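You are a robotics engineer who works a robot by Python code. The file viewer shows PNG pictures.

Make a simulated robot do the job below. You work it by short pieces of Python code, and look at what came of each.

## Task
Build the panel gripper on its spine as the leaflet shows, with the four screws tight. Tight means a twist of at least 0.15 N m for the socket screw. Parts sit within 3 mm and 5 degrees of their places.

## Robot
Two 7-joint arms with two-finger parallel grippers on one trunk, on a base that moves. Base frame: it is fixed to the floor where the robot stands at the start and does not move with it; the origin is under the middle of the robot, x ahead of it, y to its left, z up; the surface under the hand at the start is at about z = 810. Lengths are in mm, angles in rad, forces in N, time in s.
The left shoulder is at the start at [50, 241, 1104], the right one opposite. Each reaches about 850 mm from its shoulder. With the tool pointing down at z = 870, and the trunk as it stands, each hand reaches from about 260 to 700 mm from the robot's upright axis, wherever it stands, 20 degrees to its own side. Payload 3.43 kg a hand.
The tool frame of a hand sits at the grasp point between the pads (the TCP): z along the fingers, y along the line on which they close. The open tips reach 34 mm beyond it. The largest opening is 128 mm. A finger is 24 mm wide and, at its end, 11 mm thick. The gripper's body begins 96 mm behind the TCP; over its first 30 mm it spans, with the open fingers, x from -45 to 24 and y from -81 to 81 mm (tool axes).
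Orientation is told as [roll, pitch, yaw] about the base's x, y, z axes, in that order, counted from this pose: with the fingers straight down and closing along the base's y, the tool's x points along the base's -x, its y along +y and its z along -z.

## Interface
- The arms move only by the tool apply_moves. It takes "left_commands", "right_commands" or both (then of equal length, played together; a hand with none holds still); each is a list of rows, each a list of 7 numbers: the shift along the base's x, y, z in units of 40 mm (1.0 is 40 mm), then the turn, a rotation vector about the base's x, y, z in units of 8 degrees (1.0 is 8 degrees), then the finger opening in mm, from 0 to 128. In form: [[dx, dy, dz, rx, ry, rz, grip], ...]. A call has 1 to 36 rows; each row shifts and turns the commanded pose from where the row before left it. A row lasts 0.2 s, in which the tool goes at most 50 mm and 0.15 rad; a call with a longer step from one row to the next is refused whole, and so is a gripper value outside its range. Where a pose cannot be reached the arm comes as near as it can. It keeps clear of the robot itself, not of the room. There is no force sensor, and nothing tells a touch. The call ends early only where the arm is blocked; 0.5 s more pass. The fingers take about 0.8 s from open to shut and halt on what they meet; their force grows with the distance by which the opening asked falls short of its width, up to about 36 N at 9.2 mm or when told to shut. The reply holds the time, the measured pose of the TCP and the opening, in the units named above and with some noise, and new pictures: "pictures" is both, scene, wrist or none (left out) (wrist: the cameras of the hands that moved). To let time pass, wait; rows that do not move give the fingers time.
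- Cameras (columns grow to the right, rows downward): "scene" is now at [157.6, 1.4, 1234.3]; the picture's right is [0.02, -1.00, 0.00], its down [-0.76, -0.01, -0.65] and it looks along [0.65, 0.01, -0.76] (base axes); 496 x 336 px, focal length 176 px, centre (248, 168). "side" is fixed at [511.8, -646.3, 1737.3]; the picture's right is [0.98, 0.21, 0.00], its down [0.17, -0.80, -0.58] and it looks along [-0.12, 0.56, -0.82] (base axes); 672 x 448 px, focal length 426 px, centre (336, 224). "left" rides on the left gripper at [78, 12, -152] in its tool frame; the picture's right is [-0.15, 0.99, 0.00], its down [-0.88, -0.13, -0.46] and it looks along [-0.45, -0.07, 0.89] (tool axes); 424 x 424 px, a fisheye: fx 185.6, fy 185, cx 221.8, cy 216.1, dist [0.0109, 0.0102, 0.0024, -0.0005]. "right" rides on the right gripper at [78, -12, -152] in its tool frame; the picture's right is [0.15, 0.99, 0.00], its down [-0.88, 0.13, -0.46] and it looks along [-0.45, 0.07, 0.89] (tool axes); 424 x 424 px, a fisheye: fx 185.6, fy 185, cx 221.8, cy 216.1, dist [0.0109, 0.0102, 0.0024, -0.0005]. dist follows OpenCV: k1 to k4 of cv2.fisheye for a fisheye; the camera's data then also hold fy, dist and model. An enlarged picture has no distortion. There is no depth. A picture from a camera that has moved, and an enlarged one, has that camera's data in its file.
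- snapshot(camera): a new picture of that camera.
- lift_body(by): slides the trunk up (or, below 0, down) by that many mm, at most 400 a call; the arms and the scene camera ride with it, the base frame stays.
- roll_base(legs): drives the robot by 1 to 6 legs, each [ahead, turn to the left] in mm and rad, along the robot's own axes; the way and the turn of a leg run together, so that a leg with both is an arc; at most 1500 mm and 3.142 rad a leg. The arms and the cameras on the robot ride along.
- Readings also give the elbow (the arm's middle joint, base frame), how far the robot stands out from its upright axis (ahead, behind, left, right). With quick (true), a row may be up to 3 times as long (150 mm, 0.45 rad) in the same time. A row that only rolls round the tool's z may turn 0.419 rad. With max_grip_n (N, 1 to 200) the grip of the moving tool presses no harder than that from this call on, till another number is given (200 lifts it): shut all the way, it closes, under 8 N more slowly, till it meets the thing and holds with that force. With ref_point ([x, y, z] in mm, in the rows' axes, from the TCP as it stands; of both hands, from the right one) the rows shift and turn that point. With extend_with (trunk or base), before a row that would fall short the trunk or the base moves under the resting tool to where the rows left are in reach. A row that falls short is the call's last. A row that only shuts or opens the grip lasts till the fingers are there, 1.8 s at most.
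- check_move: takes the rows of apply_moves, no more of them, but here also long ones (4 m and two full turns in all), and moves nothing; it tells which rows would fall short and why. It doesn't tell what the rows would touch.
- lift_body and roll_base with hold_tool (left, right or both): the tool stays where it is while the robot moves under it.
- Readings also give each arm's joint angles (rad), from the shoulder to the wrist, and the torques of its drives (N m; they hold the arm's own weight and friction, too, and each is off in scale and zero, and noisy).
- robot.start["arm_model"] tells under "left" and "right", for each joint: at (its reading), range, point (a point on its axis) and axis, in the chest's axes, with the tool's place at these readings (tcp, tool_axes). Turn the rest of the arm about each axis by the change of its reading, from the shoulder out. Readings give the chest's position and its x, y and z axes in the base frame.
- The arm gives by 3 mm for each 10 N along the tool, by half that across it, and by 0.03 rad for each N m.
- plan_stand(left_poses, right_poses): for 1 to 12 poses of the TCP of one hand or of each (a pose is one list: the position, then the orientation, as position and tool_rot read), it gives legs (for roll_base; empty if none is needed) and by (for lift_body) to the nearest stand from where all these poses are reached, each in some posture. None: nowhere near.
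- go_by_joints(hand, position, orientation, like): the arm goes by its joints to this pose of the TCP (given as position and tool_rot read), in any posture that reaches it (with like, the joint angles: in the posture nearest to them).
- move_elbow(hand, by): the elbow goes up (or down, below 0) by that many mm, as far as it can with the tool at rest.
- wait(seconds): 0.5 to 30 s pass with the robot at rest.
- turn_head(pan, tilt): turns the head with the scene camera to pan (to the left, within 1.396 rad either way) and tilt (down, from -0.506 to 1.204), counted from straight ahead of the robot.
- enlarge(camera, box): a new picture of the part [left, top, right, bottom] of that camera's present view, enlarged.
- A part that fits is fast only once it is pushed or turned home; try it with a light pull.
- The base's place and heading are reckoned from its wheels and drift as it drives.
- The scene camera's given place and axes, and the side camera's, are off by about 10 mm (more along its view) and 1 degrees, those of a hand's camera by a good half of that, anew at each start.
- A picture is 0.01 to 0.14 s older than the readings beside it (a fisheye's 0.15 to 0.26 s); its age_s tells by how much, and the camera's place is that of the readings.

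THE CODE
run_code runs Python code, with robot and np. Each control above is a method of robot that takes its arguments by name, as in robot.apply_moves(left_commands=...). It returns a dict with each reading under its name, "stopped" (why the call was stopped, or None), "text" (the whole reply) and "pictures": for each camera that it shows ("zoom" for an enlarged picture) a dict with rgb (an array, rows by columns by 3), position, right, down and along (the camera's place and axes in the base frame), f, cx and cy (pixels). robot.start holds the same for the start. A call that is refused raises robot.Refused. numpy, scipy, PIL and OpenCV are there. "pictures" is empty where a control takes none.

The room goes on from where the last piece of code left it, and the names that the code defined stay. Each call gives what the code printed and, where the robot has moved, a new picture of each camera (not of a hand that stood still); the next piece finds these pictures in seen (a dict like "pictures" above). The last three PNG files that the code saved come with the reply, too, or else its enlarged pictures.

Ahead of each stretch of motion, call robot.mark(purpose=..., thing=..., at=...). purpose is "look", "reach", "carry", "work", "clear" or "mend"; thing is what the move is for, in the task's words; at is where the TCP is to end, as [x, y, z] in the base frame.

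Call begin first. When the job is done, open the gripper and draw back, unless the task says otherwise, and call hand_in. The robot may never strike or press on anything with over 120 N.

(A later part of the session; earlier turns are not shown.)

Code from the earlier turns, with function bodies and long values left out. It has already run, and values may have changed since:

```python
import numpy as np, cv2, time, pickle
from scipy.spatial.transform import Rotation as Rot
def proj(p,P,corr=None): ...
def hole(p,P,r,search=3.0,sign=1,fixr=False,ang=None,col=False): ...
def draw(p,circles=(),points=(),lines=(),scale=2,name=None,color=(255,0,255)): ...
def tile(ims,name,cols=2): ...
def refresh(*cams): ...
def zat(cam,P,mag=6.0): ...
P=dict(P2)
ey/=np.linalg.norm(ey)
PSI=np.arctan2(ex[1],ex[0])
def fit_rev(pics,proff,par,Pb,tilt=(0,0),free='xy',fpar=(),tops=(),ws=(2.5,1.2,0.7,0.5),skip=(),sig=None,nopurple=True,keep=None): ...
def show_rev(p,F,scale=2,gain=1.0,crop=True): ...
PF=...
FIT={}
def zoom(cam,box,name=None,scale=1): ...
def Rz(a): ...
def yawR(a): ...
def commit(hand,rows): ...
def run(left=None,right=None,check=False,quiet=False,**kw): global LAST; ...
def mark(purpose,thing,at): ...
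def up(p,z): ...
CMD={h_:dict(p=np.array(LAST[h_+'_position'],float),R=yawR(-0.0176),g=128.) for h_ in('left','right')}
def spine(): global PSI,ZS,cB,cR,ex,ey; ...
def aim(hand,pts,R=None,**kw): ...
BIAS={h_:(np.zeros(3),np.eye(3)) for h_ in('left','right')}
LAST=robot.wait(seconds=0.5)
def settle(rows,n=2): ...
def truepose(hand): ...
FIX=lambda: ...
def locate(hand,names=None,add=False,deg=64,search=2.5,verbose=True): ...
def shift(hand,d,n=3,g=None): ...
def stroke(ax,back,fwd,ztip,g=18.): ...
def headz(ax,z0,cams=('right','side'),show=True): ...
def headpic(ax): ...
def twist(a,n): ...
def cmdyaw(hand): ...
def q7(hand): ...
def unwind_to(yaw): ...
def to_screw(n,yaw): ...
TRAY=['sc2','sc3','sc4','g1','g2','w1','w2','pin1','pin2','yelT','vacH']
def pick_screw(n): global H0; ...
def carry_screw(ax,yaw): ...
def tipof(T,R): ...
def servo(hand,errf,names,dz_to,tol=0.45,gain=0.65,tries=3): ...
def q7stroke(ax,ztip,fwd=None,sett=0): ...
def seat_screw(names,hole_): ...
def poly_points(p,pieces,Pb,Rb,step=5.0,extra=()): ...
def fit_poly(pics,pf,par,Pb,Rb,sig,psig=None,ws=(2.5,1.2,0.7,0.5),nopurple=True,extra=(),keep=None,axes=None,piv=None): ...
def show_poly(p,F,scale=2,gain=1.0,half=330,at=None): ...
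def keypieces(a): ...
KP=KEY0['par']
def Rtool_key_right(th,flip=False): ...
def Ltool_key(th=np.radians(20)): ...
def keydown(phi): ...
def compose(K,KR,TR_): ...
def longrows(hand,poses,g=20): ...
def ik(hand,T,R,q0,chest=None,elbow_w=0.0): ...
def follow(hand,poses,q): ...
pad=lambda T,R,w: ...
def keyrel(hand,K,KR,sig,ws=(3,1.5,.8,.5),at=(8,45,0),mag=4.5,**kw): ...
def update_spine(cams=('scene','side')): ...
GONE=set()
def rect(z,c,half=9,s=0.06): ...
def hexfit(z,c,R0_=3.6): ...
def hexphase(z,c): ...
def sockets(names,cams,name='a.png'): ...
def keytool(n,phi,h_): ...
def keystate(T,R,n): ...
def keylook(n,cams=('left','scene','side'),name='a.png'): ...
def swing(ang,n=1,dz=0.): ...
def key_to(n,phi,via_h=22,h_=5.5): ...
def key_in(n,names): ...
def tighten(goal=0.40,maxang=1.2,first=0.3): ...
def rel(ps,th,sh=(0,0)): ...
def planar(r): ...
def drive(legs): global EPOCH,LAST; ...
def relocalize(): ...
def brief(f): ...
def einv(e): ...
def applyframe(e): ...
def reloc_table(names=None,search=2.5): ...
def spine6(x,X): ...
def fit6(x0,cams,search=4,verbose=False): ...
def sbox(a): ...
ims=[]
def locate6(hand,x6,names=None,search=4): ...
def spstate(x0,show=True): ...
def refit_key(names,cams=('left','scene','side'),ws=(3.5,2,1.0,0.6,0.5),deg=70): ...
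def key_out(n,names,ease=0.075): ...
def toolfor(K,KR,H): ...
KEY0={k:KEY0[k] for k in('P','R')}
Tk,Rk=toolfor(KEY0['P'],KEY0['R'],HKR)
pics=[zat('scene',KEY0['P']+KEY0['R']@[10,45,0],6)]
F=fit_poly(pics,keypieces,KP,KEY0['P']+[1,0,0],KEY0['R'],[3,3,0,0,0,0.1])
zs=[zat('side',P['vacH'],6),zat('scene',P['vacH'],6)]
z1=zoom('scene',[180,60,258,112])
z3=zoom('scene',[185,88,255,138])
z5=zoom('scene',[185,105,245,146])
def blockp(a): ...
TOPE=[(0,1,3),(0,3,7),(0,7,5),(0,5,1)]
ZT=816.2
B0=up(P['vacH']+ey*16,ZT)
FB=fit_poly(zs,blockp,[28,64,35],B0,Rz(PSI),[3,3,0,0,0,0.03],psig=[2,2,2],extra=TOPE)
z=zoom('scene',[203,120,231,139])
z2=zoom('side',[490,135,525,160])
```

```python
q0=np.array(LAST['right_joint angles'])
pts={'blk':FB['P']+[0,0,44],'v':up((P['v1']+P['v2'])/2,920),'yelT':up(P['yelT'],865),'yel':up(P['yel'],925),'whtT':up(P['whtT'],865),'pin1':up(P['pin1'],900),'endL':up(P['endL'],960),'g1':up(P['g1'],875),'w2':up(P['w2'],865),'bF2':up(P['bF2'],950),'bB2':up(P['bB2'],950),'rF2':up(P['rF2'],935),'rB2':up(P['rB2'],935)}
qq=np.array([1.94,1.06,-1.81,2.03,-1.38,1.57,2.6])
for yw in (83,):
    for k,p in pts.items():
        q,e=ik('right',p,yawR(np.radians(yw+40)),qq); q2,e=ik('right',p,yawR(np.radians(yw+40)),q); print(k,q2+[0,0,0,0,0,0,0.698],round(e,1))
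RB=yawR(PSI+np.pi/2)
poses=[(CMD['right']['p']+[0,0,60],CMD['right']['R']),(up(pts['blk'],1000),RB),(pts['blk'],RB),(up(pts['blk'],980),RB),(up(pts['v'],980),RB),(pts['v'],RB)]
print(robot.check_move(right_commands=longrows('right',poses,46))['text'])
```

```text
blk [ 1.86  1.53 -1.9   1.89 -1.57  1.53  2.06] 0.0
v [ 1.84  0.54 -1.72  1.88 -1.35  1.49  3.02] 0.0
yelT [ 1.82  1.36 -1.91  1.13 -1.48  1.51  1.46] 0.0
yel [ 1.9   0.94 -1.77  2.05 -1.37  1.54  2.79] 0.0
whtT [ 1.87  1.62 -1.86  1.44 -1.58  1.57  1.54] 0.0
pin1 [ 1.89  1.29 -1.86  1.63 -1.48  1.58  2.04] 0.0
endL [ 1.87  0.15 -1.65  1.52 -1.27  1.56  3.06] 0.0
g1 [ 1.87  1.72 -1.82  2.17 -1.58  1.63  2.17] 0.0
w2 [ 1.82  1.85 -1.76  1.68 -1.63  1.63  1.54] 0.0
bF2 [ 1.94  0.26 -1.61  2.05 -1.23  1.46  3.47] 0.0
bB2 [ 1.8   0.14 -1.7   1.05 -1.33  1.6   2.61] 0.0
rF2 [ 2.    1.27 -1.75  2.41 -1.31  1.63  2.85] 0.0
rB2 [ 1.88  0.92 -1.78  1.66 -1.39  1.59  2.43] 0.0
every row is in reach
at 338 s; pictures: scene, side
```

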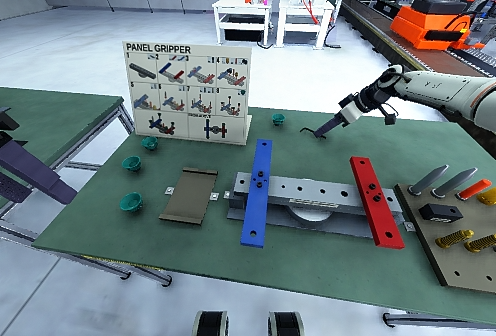

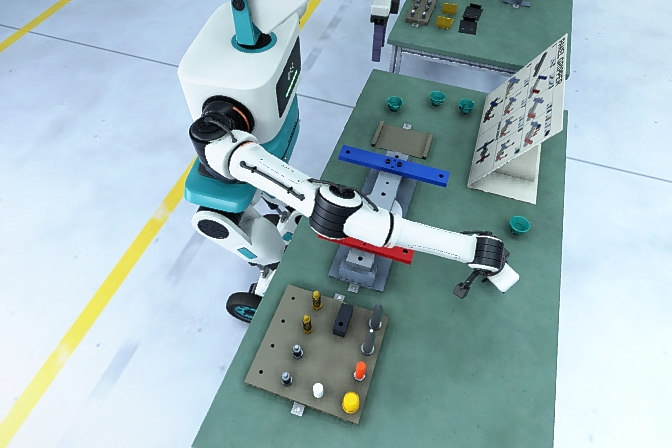

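```python
YB=PSI+np.pi; RB=yawR(YB)
GB=FB['P']+[0,0,34.2+12]
mark('reach','vacuum block',GB)
BIAS['right']=(np.array([0.,-1.5,0.5]),np.eye(3))
c=CMD['right']
rr=aim('right',[c['p']+[-8,-8,70],[640,-170,1000],up(GB,1010),GB+[0,0,16]],R=RB,grip=84,v=44,rot=(0.06,0.85),gspan=(0.1,1),blend=[35,70,40],wmax=0.145)
pp=c['p']+np.cumsum(np.array(rr)[:,:3]*40,0); print(pp.round(0))
print(len(rr),robot.check_move(right_commands=rr)['text'])
```

```text
[[ 790.  -66.  838.]
 [ 788.  -67.  854.]
 [ 784.  -70.  878.]
 [ 772.  -79.  902.]
 [ 754.  -91.  921.]
 [ 734. -105.  935.]
 [ 713. -119.  949.]
 [ 693. -133.  963.]
 [ 671. -147.  976.]
 [ 649. -161.  986.]
 [ 625. -175.  994.]
 [ 601. -189.  999.]
 [ 576. -203. 1002.]
 [ 551. -217. 1005.]
 [ 526. -230. 1006.]
 [ 501. -244. 1006.]
 [ 477. -257.  999.]
 [ 464. -264.  976.]
 [ 463. -265.  947.]
 [ 463. -265.  919.]
 [ 463. -265.  897.]
 [ 463. -265.  883.]
 [ 463. -265.  878.]]
23 every row is in reach
at 338 s; pictures: scene, side
```

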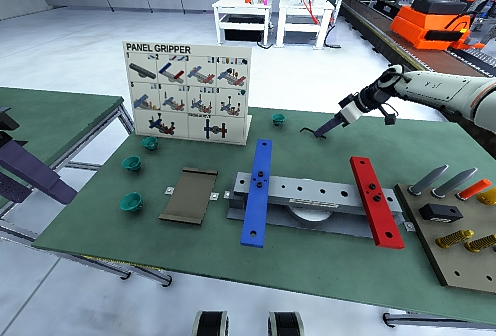

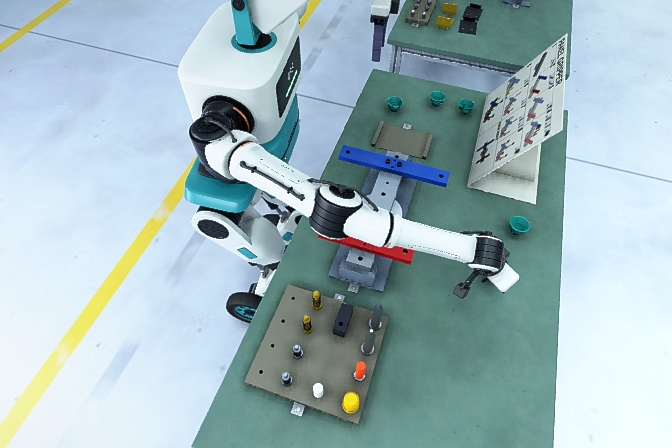

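```python
r=run(right=settle(rr,2)); print(r['right_joint angles'],r['right_elbow'])
NT=['vacH','g1','g2','w1','w2','pin1','pin2','yelT','endR','rF2','rB2','yel','rdR2','rdL2']
T,R=locate('right',NT,deg=70,search=3.5)
print(RB.T@(T-GB), Rot.from_matrix(RB.T@R).as_rotvec()*1000)
```

```text
t=343.2 right at [ 465.4 -269.1  877.7] rot [0.011, -0.005, 3.011] err [ 2.01 -4.54 -0.2 ] mrad [-10.   6. -11.] w=83.8 chestz=1104.7 
[2.187, 1.52, -2.175, 1.876, -1.546, 1.581, 0.494] [178.0, -354.9, 1112.3]
pnp ('right', 343.2) 13 [-0.7   0.04  1.46 -2.52  2.35 -0.87] sd [0.02 0.02 0.03] rms px 0.14
true [ 464.16 -268.36  879.15] [  0.63  -0.28 172.49] bias [ 0.77 -3.8   1.25] [-10.3   6.2 -11.6]
[  1.04   2.19 -16.75] [-10.98  -4.91  11.59]
at 343 s; pictures: scene, right, side, 1547_zoom.png, 1548_zoom.png, 1549_zoom.png
```

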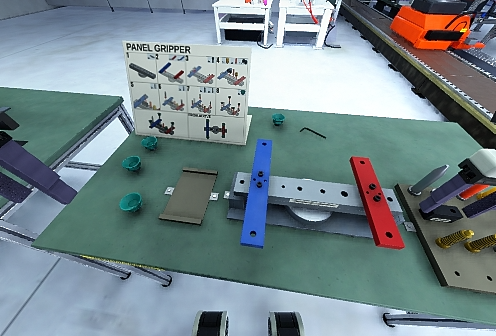

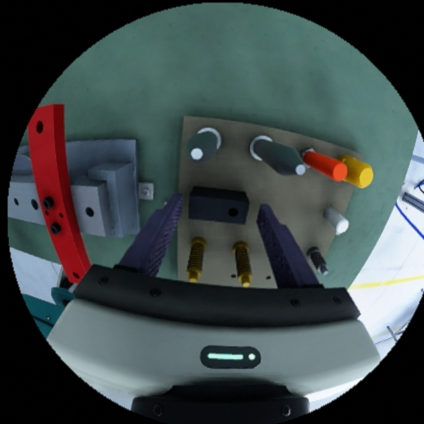

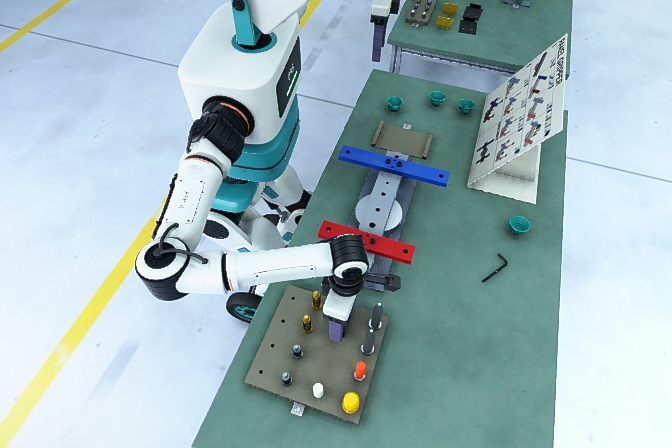

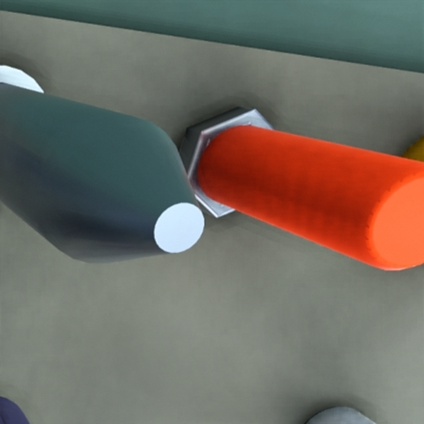

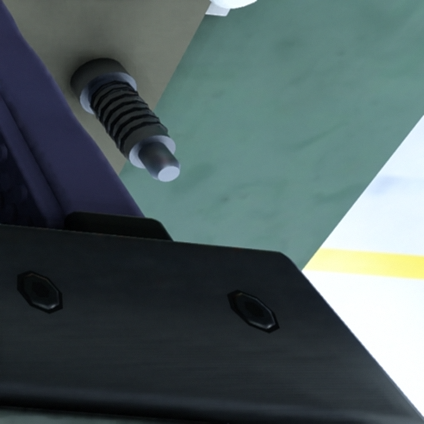

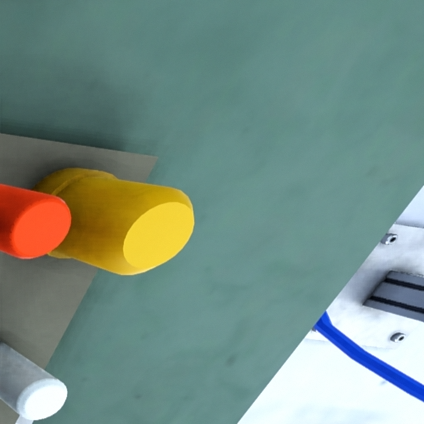

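```python
refresh('side','scene')
for k,f in PF.items(): print(k,np.array(f(FIT[k]['par'])).round(1).tolist())
TRAY={}
ims=[]
for n,k,tp in [('orgT','org',(1,)),('whtT','wht',(1,)),('yelT','yel',())]:
    X=up(P[n],ZT); pics=[zat(c,X+[0,0,25],m) for c,m in(('right',5),('side',6))]
    F=fit_rev(pics,PF[k],FIT[k]['par'],X,free='xy',fpar=range(len(FIT[k]['par'])),tops=())
    print(n,F['P'],F['P']-X,F['par'],F['n'],F['N'],F['rms']); TRAY[n]=F
    ims+=[show_rev(p,F,2,1.3) for p in pics]
tile(ims,'a.png',4)
```

```text
Traceback (most recent call last):
  File "code142", line 2, in <module>
    for k,f in PF.items(): print(k,np.array(f(FIT[k]['par'])).round(1).tolist())
                                            ~^^^^^^^^^^^^^^^
TypeError: 'tuple' object is not callable
at 343 s; pictures: none, as the robot has not moved
```

```python
for k,v in PF.items(): print(k,np.array(v[0](FIT[k]['par'])).round(1).tolist(),v[1:])
TRAY={}
ims=[]
for n,k in [('orgT','org'),('whtT','wht'),('yelT','yel')]:
    X=up(P[n],ZT); pics=[zat(c,X+[0,0,25],m) for c,m in(('right',5),('side',6))]
    F=fit_rev(pics,PF[k][0],FIT[k]['par'],X,free='xy',fpar=range(len(FIT[k]['par'])),tops=())
    print(n,F['P'],F['P']-X,F['par'],F['n'],F['N'],F['rms']); TRAY[n]=F
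    ims+=[show_rev(p,F,2,1.3) for p in pics]
tile(ims,'a.png',4)
```

```text
sc [[6.4, -8.0], [6.4, 0.0]] ([6.5, 8],)
g [[10.7, 0.0], [10.7, 8.0], [8.7, 8.0], [8.7, 60.9], [5.0, 60.9], [5.0, 70.2], [3.7, 72.7]] ([11, 8, 8.5, 61.5, 5, 3.6, 72.3],)
w [[11.2, 0.0], [11.2, 8.3], [8.1, 8.3], [8.1, 40.1], [4.3, 40.1], [4.3, 48.6], [3.7, 51.1]] ([12, 8, 9, 40, 5, 3.6, 51],)
pin [[13.8, 0.0], [13.8, 9.1], [10.4, 9.1], [10.4, 86.8], [3.0, 112.3]] ([14, 6, 10.45, 87, 3, 112.3],)
org [[8.9, 6.0], [8.9, 71.3], [7.9, 72.3]] ([8, 71.5],)
yel [[16.7, 0.0], [16.7, 12.8], [14.9, 12.8], [14.9, 42.5], [10.9, 47.5]] ([17, 10, 15, 43, 11, 47],)
wht [[9.9, 0.0], [9.9, 38.8], [8.4, 40.3]] ([10, 39],)
cup [[12.0, -33.9], [12.0, -19.7], [20.8, -17.7], [20.8, -16.7], [11.0, -13.0], [25.7, -1.0], [25.7, 0.0]] ([12, 34, 18, 20, 25],)
orgT [ 521.02 -373.8   816.2 ] [ 0.13 -0.36  0.  ] [ 8.97 71.71] [73, 44] [83, 53] [0.38, 0.26]
whtT [ 444.36 -424.89  816.2 ] [ 0.11 -0.3   0.  ] [ 9.99 39.87] [52, 44] [57, 44] [0.38, 0.31]
yelT [ 513.9  -433.19  816.2 ] [-0.03  0.04  0.  ] [16.86 12.57 14.92 42.47 10.98 47.45] [55, 66] [60, 66] [0.16, 0.2]
at 343 s; pictures: a.png
```

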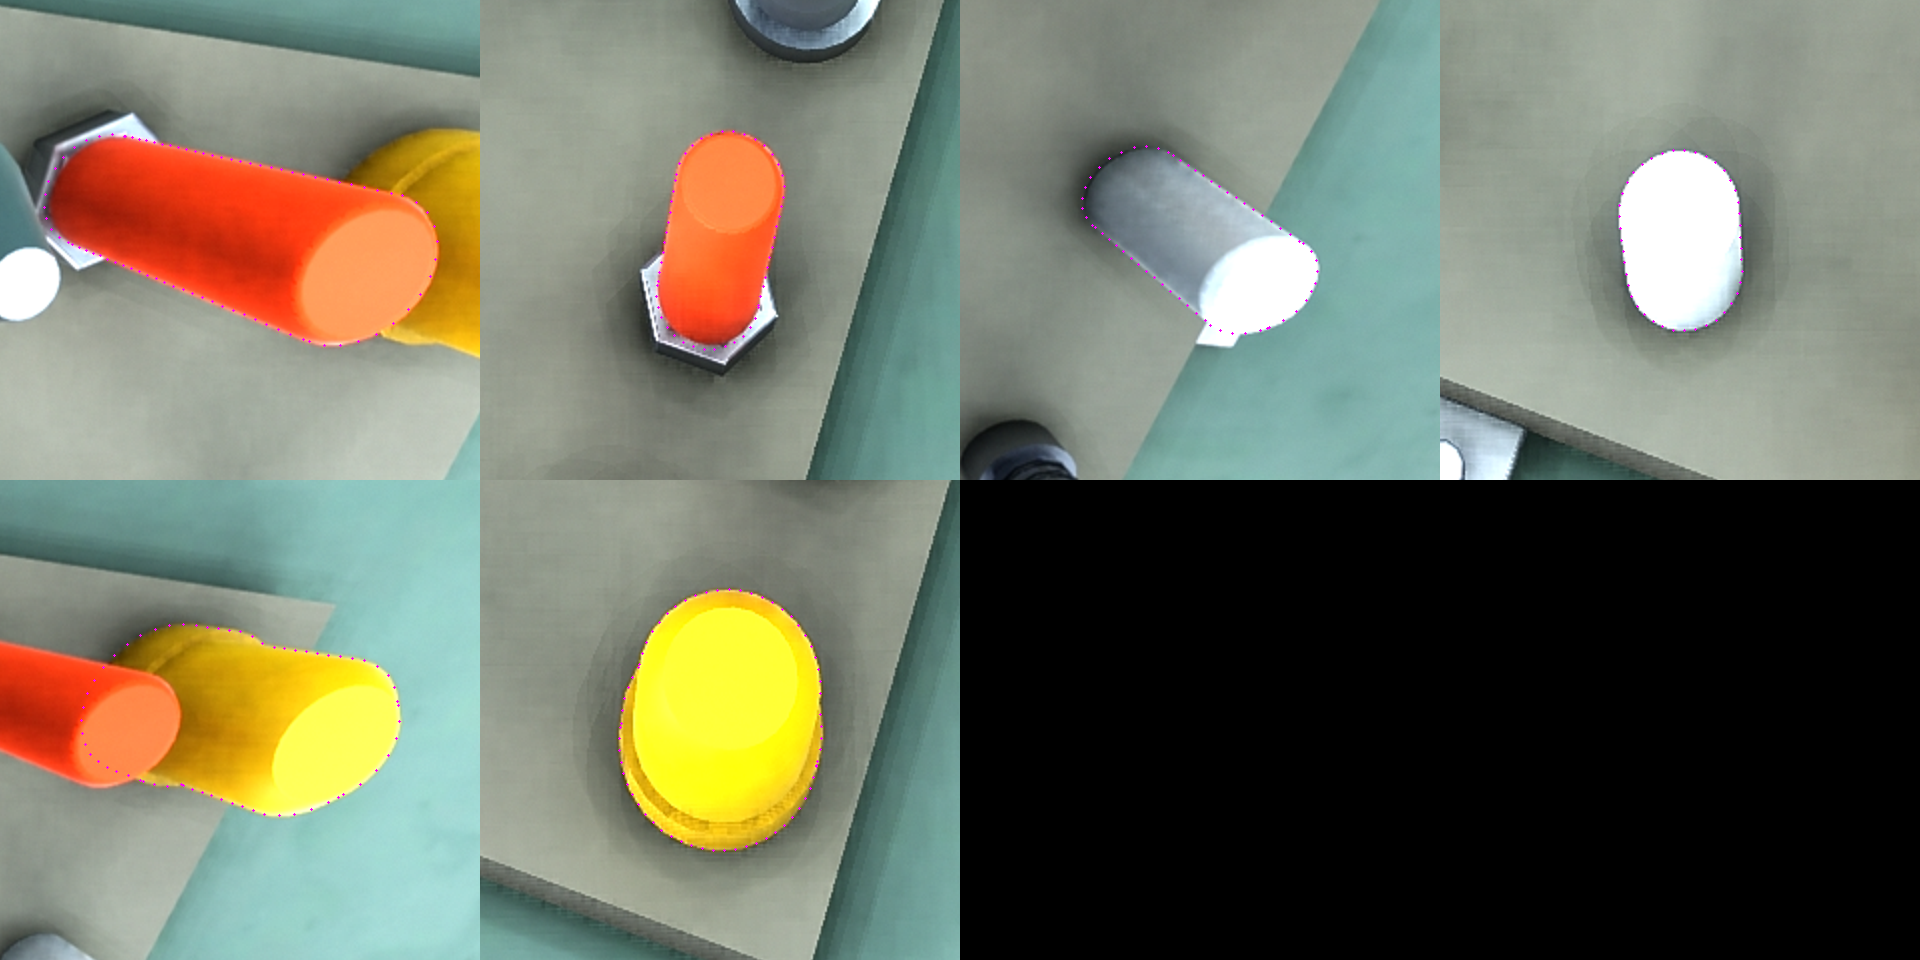

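```python
P['orgT']=up(TRAY['orgT']['P'],ZT+71.8); P['whtT']=up(TRAY['whtT']['P'],ZT+40)
rr=aim('right',[GB],R=RB,n=3)
r=run(right=rr+[[0,0,0,0,0,0,0.]]); print(r['right_joint torques'])
T,R=locate('right',NT,deg=70)
pics=[zat(c,FB['P']+[0,0,25],m) for c,m in(('right',4),('side',6))]
F=fit_poly(pics,blockp,FB['par'],FB['P'],FB['R'],[1,1,1,.02,.02,.02],extra=TOPE)
print(F['P']-FB['P'],Rot.from_matrix(F['R']@FB['R'].T).as_rotvec()*1000,F['n'],F['N'])
HB=(R.T@(FB['P']-T),R.T@FB['R']); print(HB[0],Rot.from_matrix(HB[1]@RB.T@Rz(PSI).T).as_rotvec() if False else HB[1].round(3))
tile([show_poly(p,F,2,1.5,320) for p in pics],'a.png',2)
```

```text
t=345.4 right at [ 462.2 -266.   863.7] rot [-0.002, 0.002, 3.026] err [-0.42 -3.74  2.55] mrad [-9.  4. -8.] w=63.5 chestz=1104.7 
[7.75, -5.82, 4.79, -0.31, -0.08, -0.07, 0.03]
pnp ('right', 345.4) 8 [-0.65 -0.44 -0.02 -0.34 -1.22 -0.92] sd [0.03 0.02 0.04] rms px 0.66
true [ 461.91 -265.5   863.11] [ -0.06   0.25 173.35] bias [-0.71 -3.23  1.96] [-9.7  1.8 -8.2]
[-0.03  0.29  0.06] [ 6.5   3.29 -2.07] [169, 77] [231, 94]
[ 1.33  0.44 46.91] [[ 1.  0.  0.]
 [ 0. -1. -0.]
 [ 0.  0. -1.]]
at 345 s; pictures: scene, right, side, a.png
```

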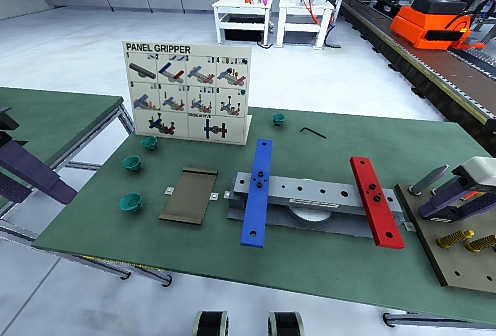

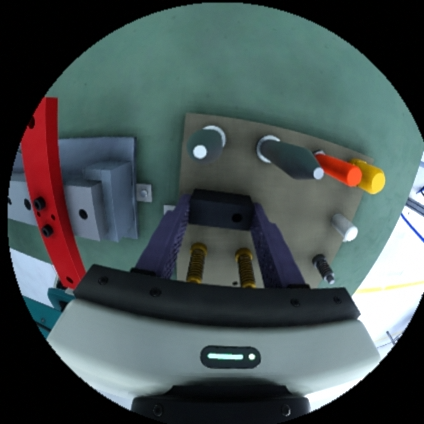

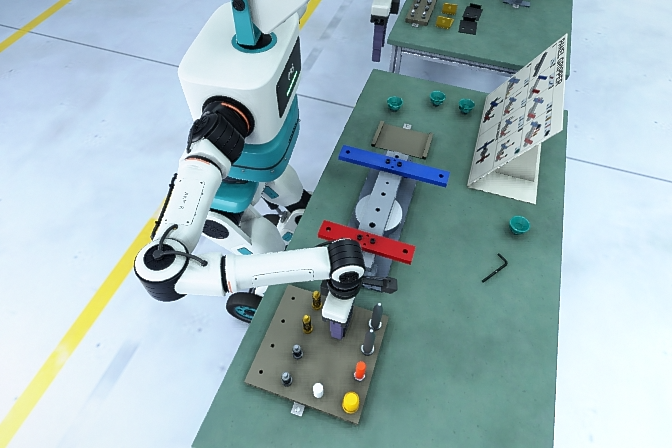

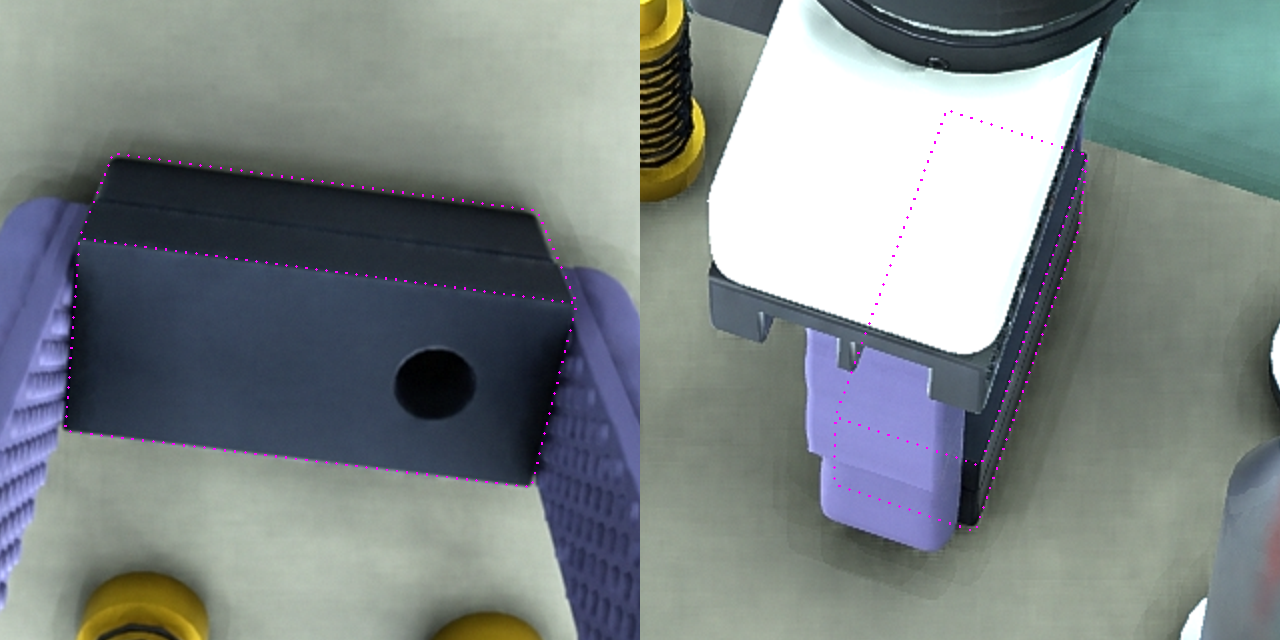

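```python
def vseat(): return up((P['v1']+P['v2'])/2,ZS), Rz(PSI)
ZS=875.57
GONE|={'vacH'}
Sv,SR=vseat(); Tv,Rv=toolfor(Sv,SR,HB)
mark('carry','vacuum block',Tv)
c=CMD['right']; sv=dict(c)
lift=[[0,0,4/40,0,0,0,0.],[0,0,12/40,0,0,0,0.]]; commit('right',lift)
BIAS['right']=(np.array([-0.7,-3.2,1.2]),Rot.from_rotvec([-0.005,0.004,-0.007]).as_matrix())
rr=aim('right',[up(T,990),up(Tv,990),Tv+[0,0,21]],R=Rv,v=42,blend=[55,35]); c.update(sv)
pp=c['p']+np.cumsum(np.array(lift+rr)[:,:3]*40,0); print(pp.round(0))
r=run(right=settle(lift+rr,2),check=True); print(r['right_joint angles'],r['right_joint torques'])
NS=['endL','org','yel','bdL2','bdR2','rdL2','rdR2','endR','bB2','rB2','bF2','rF2']
T,R=locate('right',NS,deg=70,search=3.5)
refresh('scene','side')
Bp,BR=T+R@HB[0],R@HB[1]
pics=[zat(c,Bp+[0,0,10],m) for c,m in(('right',4),('scene',6),('side',6))]
F=fit_poly(pics,blockp,FB['par'],Bp,BR,[1,1,1,.02,.02,.02],extra=TOPE)
print(F['P']-Bp,Rot.from_matrix(F['R']@BR.T).as_rotvec()*1000,F['n'],F['N'])
print('err',F['P']-Sv,Rot.from_matrix(F['R']@SR.T).as_rotvec()*1000)
tile([show_poly(p,F,2 if p['cam']!='scene' else 3,1.5,320) for p in pics],'a.png',3)
```

```text
[[ 463. -262.  865.]
 [ 463. -262.  877.]
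 [ 463. -262.  886.]
 [ 463. -262.  908.]
 [ 463. -262.  943.]
 [ 465. -241.  976.]
 [ 469. -203.  988.]
 [ 473. -163.  989.]
 [ 477. -123.  989.]
 [ 481.  -83.  989.]
 [ 486.  -43.  989.]
 [ 490.   -3.  989.]
 [ 494.   37.  989.]
 [ 498.   76.  986.]
 [ 501.  100.  969.]
 [ 501.  103.  950.]
 [ 501.  103.  942.]]
t=349.3 right at [499.2 100.6 944.2] rot [-0.002, 0.002, 3.026] err [-1.56 -2.17  1.92] mrad [-4.  6. -5.] w=63.5 chestz=1103.8 
[2.066, 0.508, -1.913, 1.871, -1.18, 1.37, 1.381] [14.73, -0.22, 4.94, -2.2, -0.16, -0.1, 0.02]
pnp ('right', 349.3) 11 [-0.48  0.58  0.   -0.77  1.03 -0.54] sd [0.07 0.07 0.07] rms px 0.2
true [498.99 101.32 943.87] [ -0.05   0.16 173.35] bias [-1.77 -1.46  1.59] [-5.1  5.5 -5.5]
[0.15 0.07 0.05] [ 3.9  -1.59 -1.3 ] [166, 111, 52] [229, 140, 60]
err [-0.99  1.81 21.44] [ 3.78 -0.08  0.16]
at 349 s; pictures: scene, right, side, a.png
```

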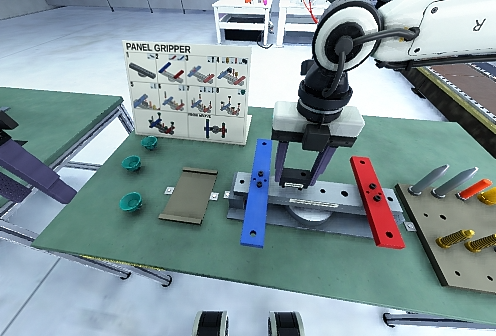

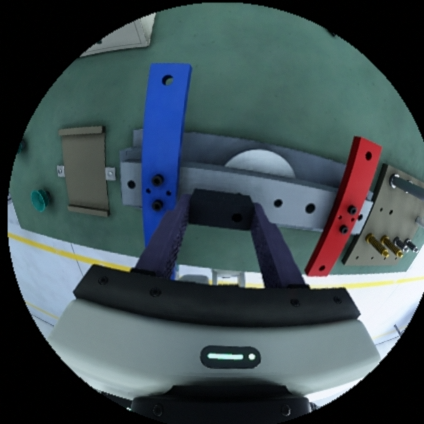

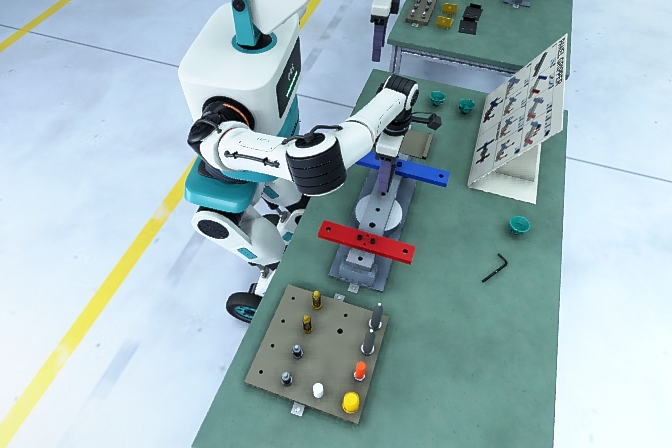

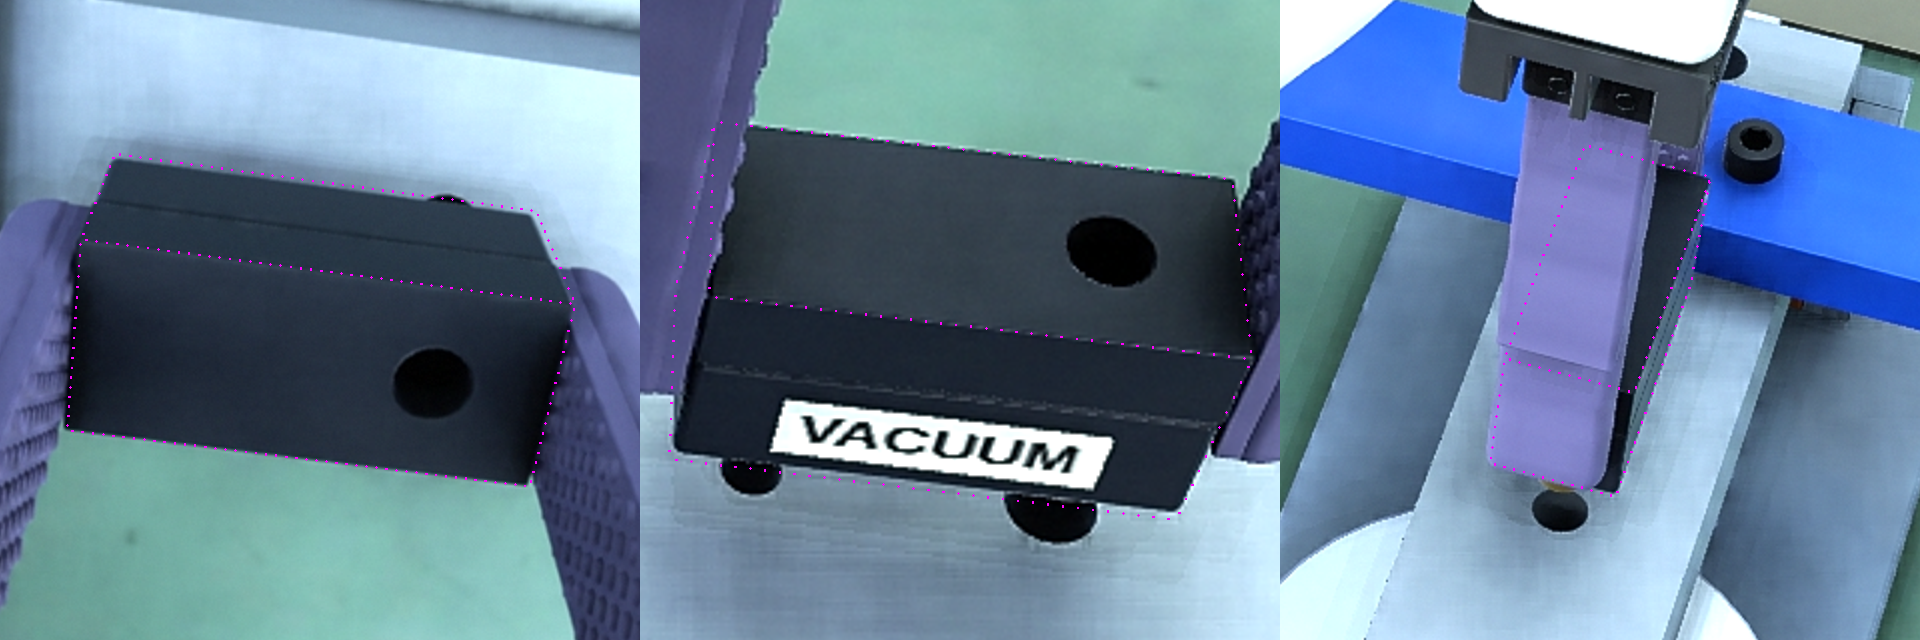

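```python
HB=(R.T@(F['P']-T),HB[1])
z=zat('side',FB['P'],6)
for sy,r_ in((20,4.4),(-20,6.4)):
    d=hole(z,FB['P']+FB['R']@[0,sy,0],r_,search=4); print(FB['R'].T@(d['P']-FB['P']),d['r'],d['n'])
refresh('left'); Tl,Rl=locate('left',['cup1','cup2','cup3','endL','bF2','bB2'],deg=75)
Bp=F['P']; circ=[(Bp+SR@[0,-20,-l],5.9) for l in(8,12)]+[(Bp+SR@[0,20,-l],3.9) for l in(8,12)]
ims=[]
for c in('side','left'):
    z=zat(c,Bp,6); im=draw(z,circ,scale=5); u=proj(z,Bp+[0,0,-8])*5; ims.append(im.crop([int(u[0]-450),int(u[1]-450),int(u[0]+450),int(u[1]+450)]))
tile(ims,'a.png',2)
```

```text
[-0.   20.12  0.  ] 4.489971024392392 72
[ -0.04 -19.87   0.  ] 6.482879952306898 72
pnp ('left', 349.3) 4 [ 0.74  0.81  0.91  0.02 -0.54  1.13] sd [0.28 0.27 0.36] rms px 0.07
true [ 404.1   538.08 1010.31] [ 0.02  0.17 -0.53] bias [1.01 1.11 0.31] [0.4 3.  0.2]
at 349 s; pictures: a.png
```

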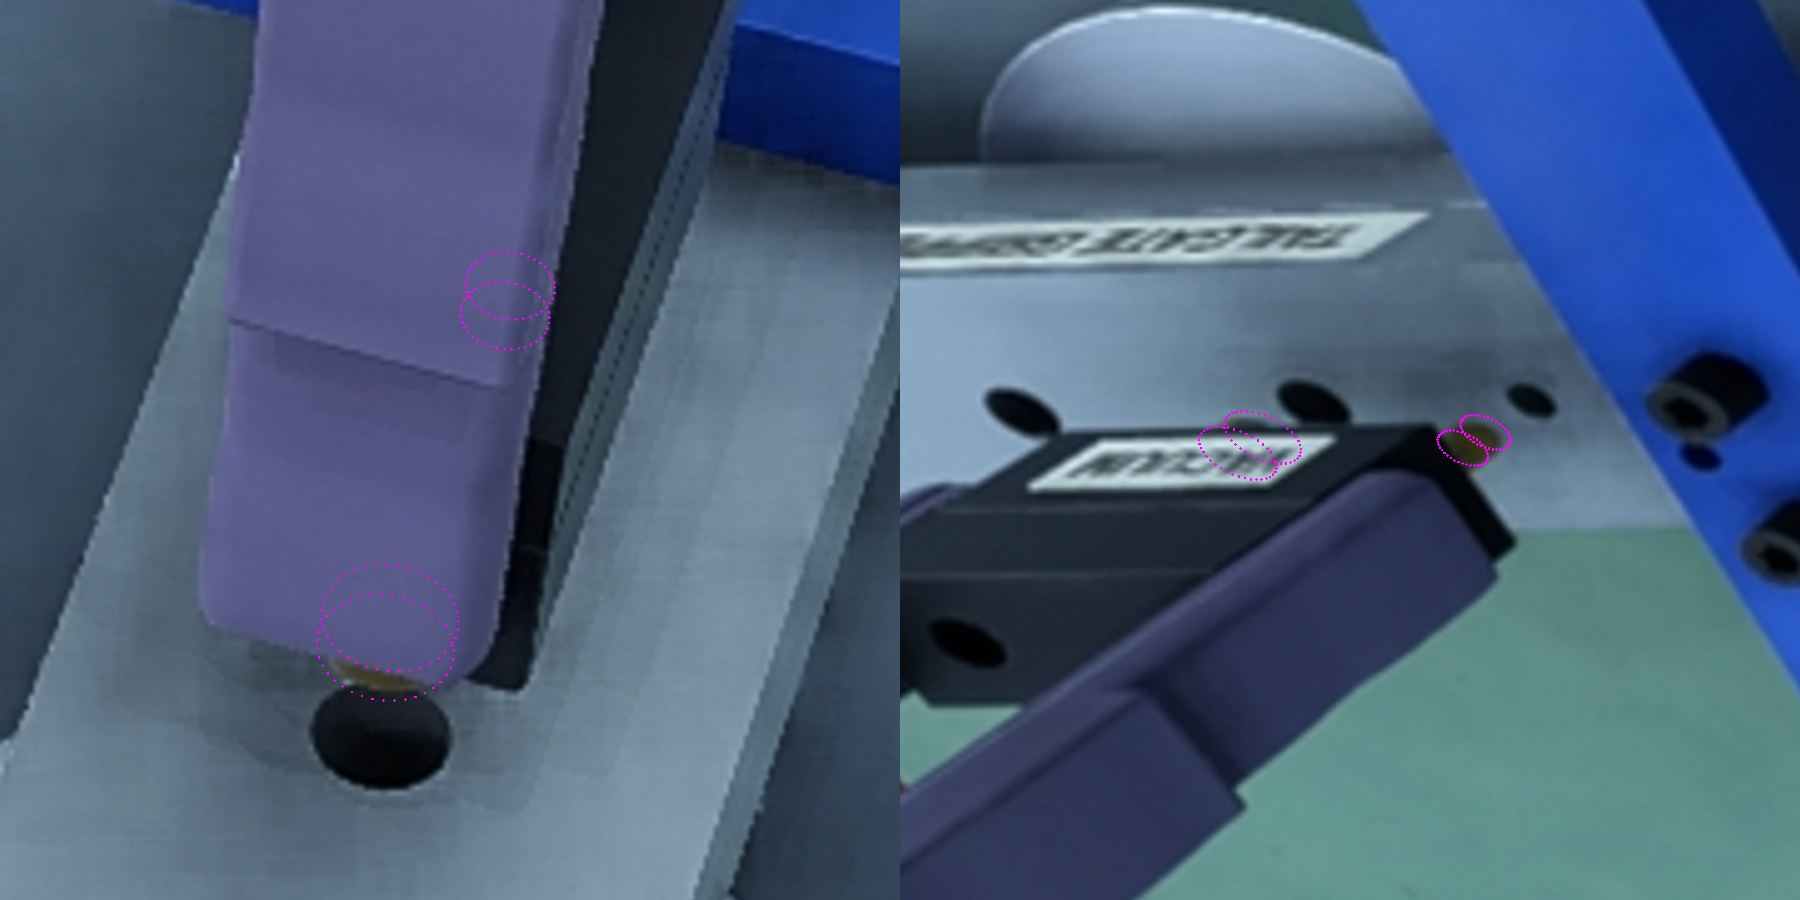

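```python
def berr(T,R): return T+R@HB[0]+R@HB[1]@[0,0,-12]-vseat()[0]
e=servo('right',berr,NS,1.2,tol=0.55,gain=0.8,tries=2)
T,R=truepose('right'); print(e,Rot.from_matrix(R@HB[1]@SR.T).as_rotvec()*1000)
```

```text
moved [ 0.81 -1.45 -8.24] -> err [ 0.24 -0.99  1.7 ]
moved [-0.19  0.79 -0.8 ] -> err [0.52 0.06 0.61]
[0.52 0.06 0.61] [ 0.35 -0.84  1.07]
at 351 s; pictures: scene, right, side, 1614_zoom.png, 1615_zoom.png, 1616_zoom.png
```

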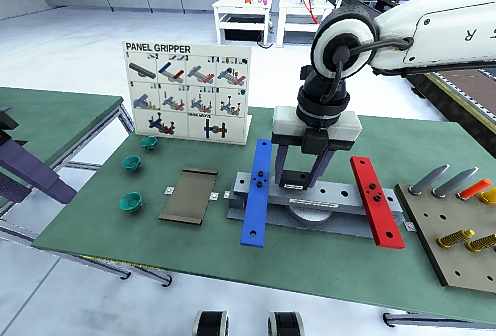

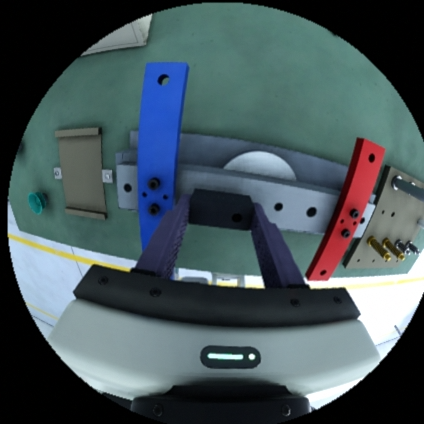

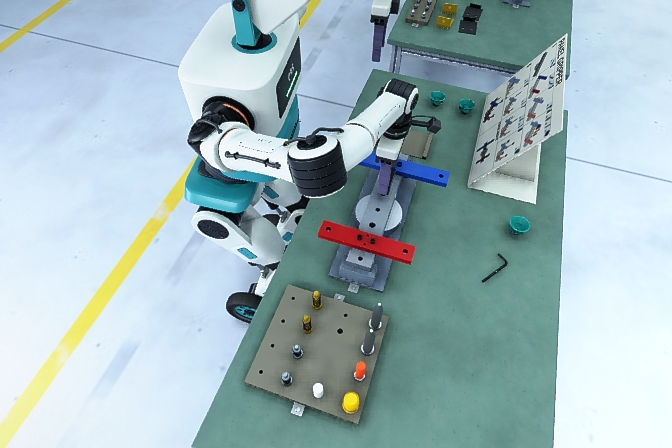

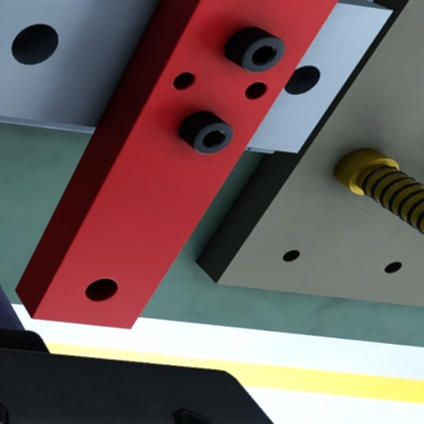

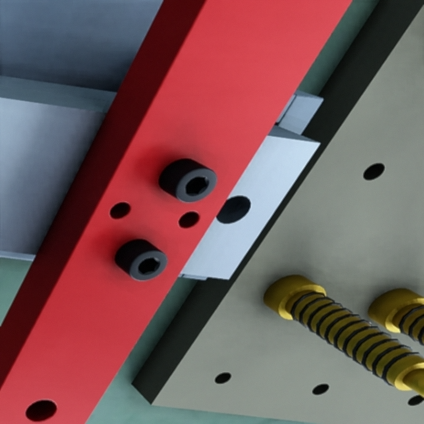

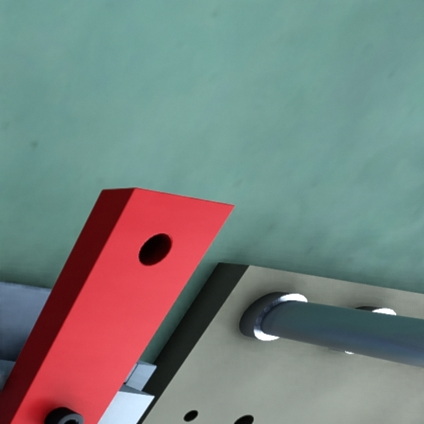

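```python
mark('work','vacuum block',Tv)
z0=BIAS['right'][0][2]; print(LAST['right_joint torques'])
r=run(right=settle(shift('right',[-0.4,0,-(e[2]+12+3)],n=5),2)); print(r['right_joint torques'])
def blockfit(name='a.png'):
    T,R=locate('right',NS,deg=70); refresh('scene','side')
    Bp,BR=T+R@HB[0],R@HB[1]
    pics=[zat(c,Bp+[0,0,10],m) for c,m in(('right',4),('scene',6),('side',6))]
    F=fit_poly(pics,blockp,FB['par'],Bp,BR,[1,1,2,.02,.02,.02],extra=TOPE)
    print('slip',F['P']-Bp,F['n'],F['N'],'err',F['P']-vseat()[0],Rot.from_matrix(F['R']@SR.T).as_rotvec()*1000,'press',BIAS['right'][0][2]-z0)
    tile([show_poly(p,F,2 if p['cam']!='scene' else 3,1.5,320) for p in pics],name,3); return F
F=blockfit()
```

```text
[14.74, -0.56, 4.83, -1.98, -0.04, -0.06, 0.0]
t=352.4 right at [500.5  98.6 933.9] rot [0.001, 0.011, 3.023] err [-0.47 -3.52 16.27] mrad [-8. -2. -8.] w=63.5 chestz=1103.4 
[3.76, -1.82, -1.05, -0.6, -0.59, -1.11, 0.02]
pnp ('right', 352.4) 11 [ 0.27  0.3   0.91 -0.71 -1.96 -2.05] sd [0.07 0.07 0.06] rms px 0.26
true [500.83  99.16 933.78] [  0.03   0.86 173.3 ] bias [-0.14 -2.96 16.15] [-7.8 -6.6 -6.5]
slip [-0.04  0.17 -0.08] [192, 122, 54] [240, 138, 58] err [ 1.37 -0.31 11.3 ] [ 0.06 -9.87 -0.72] press 14.355962315805073
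at 352 s; pictures: scene, side, a.png
```

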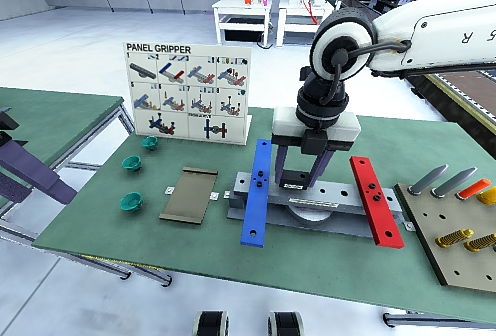

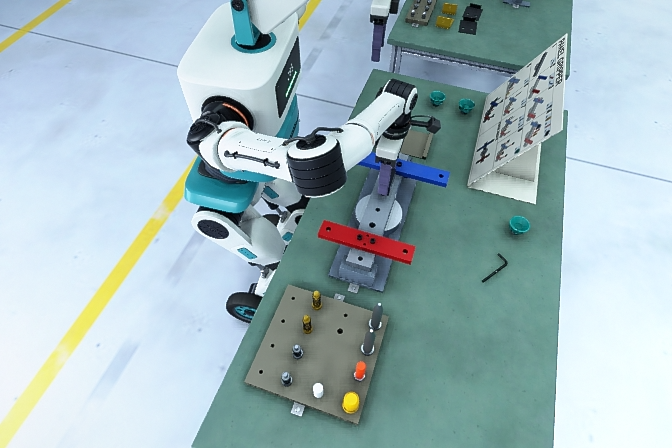

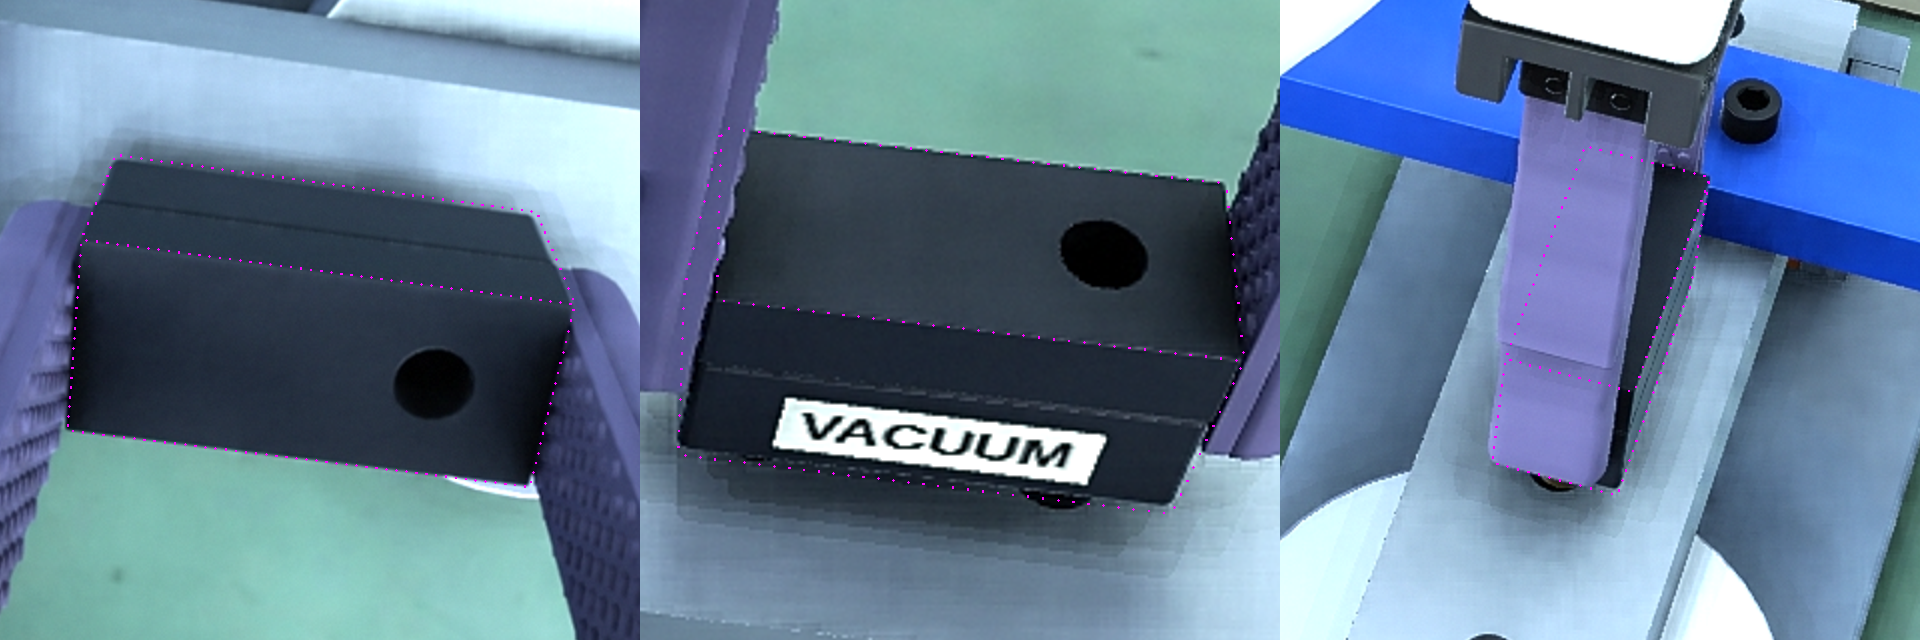

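```python
mark('mend','vacuum block',Tv)
rows=shift('right',[-0.3,0,12],n=3)+shift('right',[-1.3,0.3,0],n=1)
r=run(right=settle(rows,2)); print(r['right_joint torques'])
F=blockfit()
```

```text
t=353.7 right at [500.6  98.4 934. ] rot [-0.002, 0.009, 3.028] err [ 1.23 -4.02  4.37] mrad [-5. -1. -3.] w=63.5 chestz=1102.8 
[12.04, -0.8, 3.1, -1.03, 0.34, 0.23, 0.05]
pnp ('right', 353.7) 11 [-0.27  0.88  0.3   0.13 -1.3  -0.94] sd [0.06 0.07 0.06] rms px 0.24
true [500.99  99.   933.87] [ -0.15   0.65 173.39] bias [ 1.61 -3.42  4.24] [-4.4 -3.2 -4.7]
slip [ 0.02  0.15 -0.02] [194, 118, 55] [231, 147, 59] err [ 1.44 -0.32 11.43] [ 3.18 -7.98  1.09] press 2.4431141509596728
at 354 s; pictures: scene, side, a.png
```

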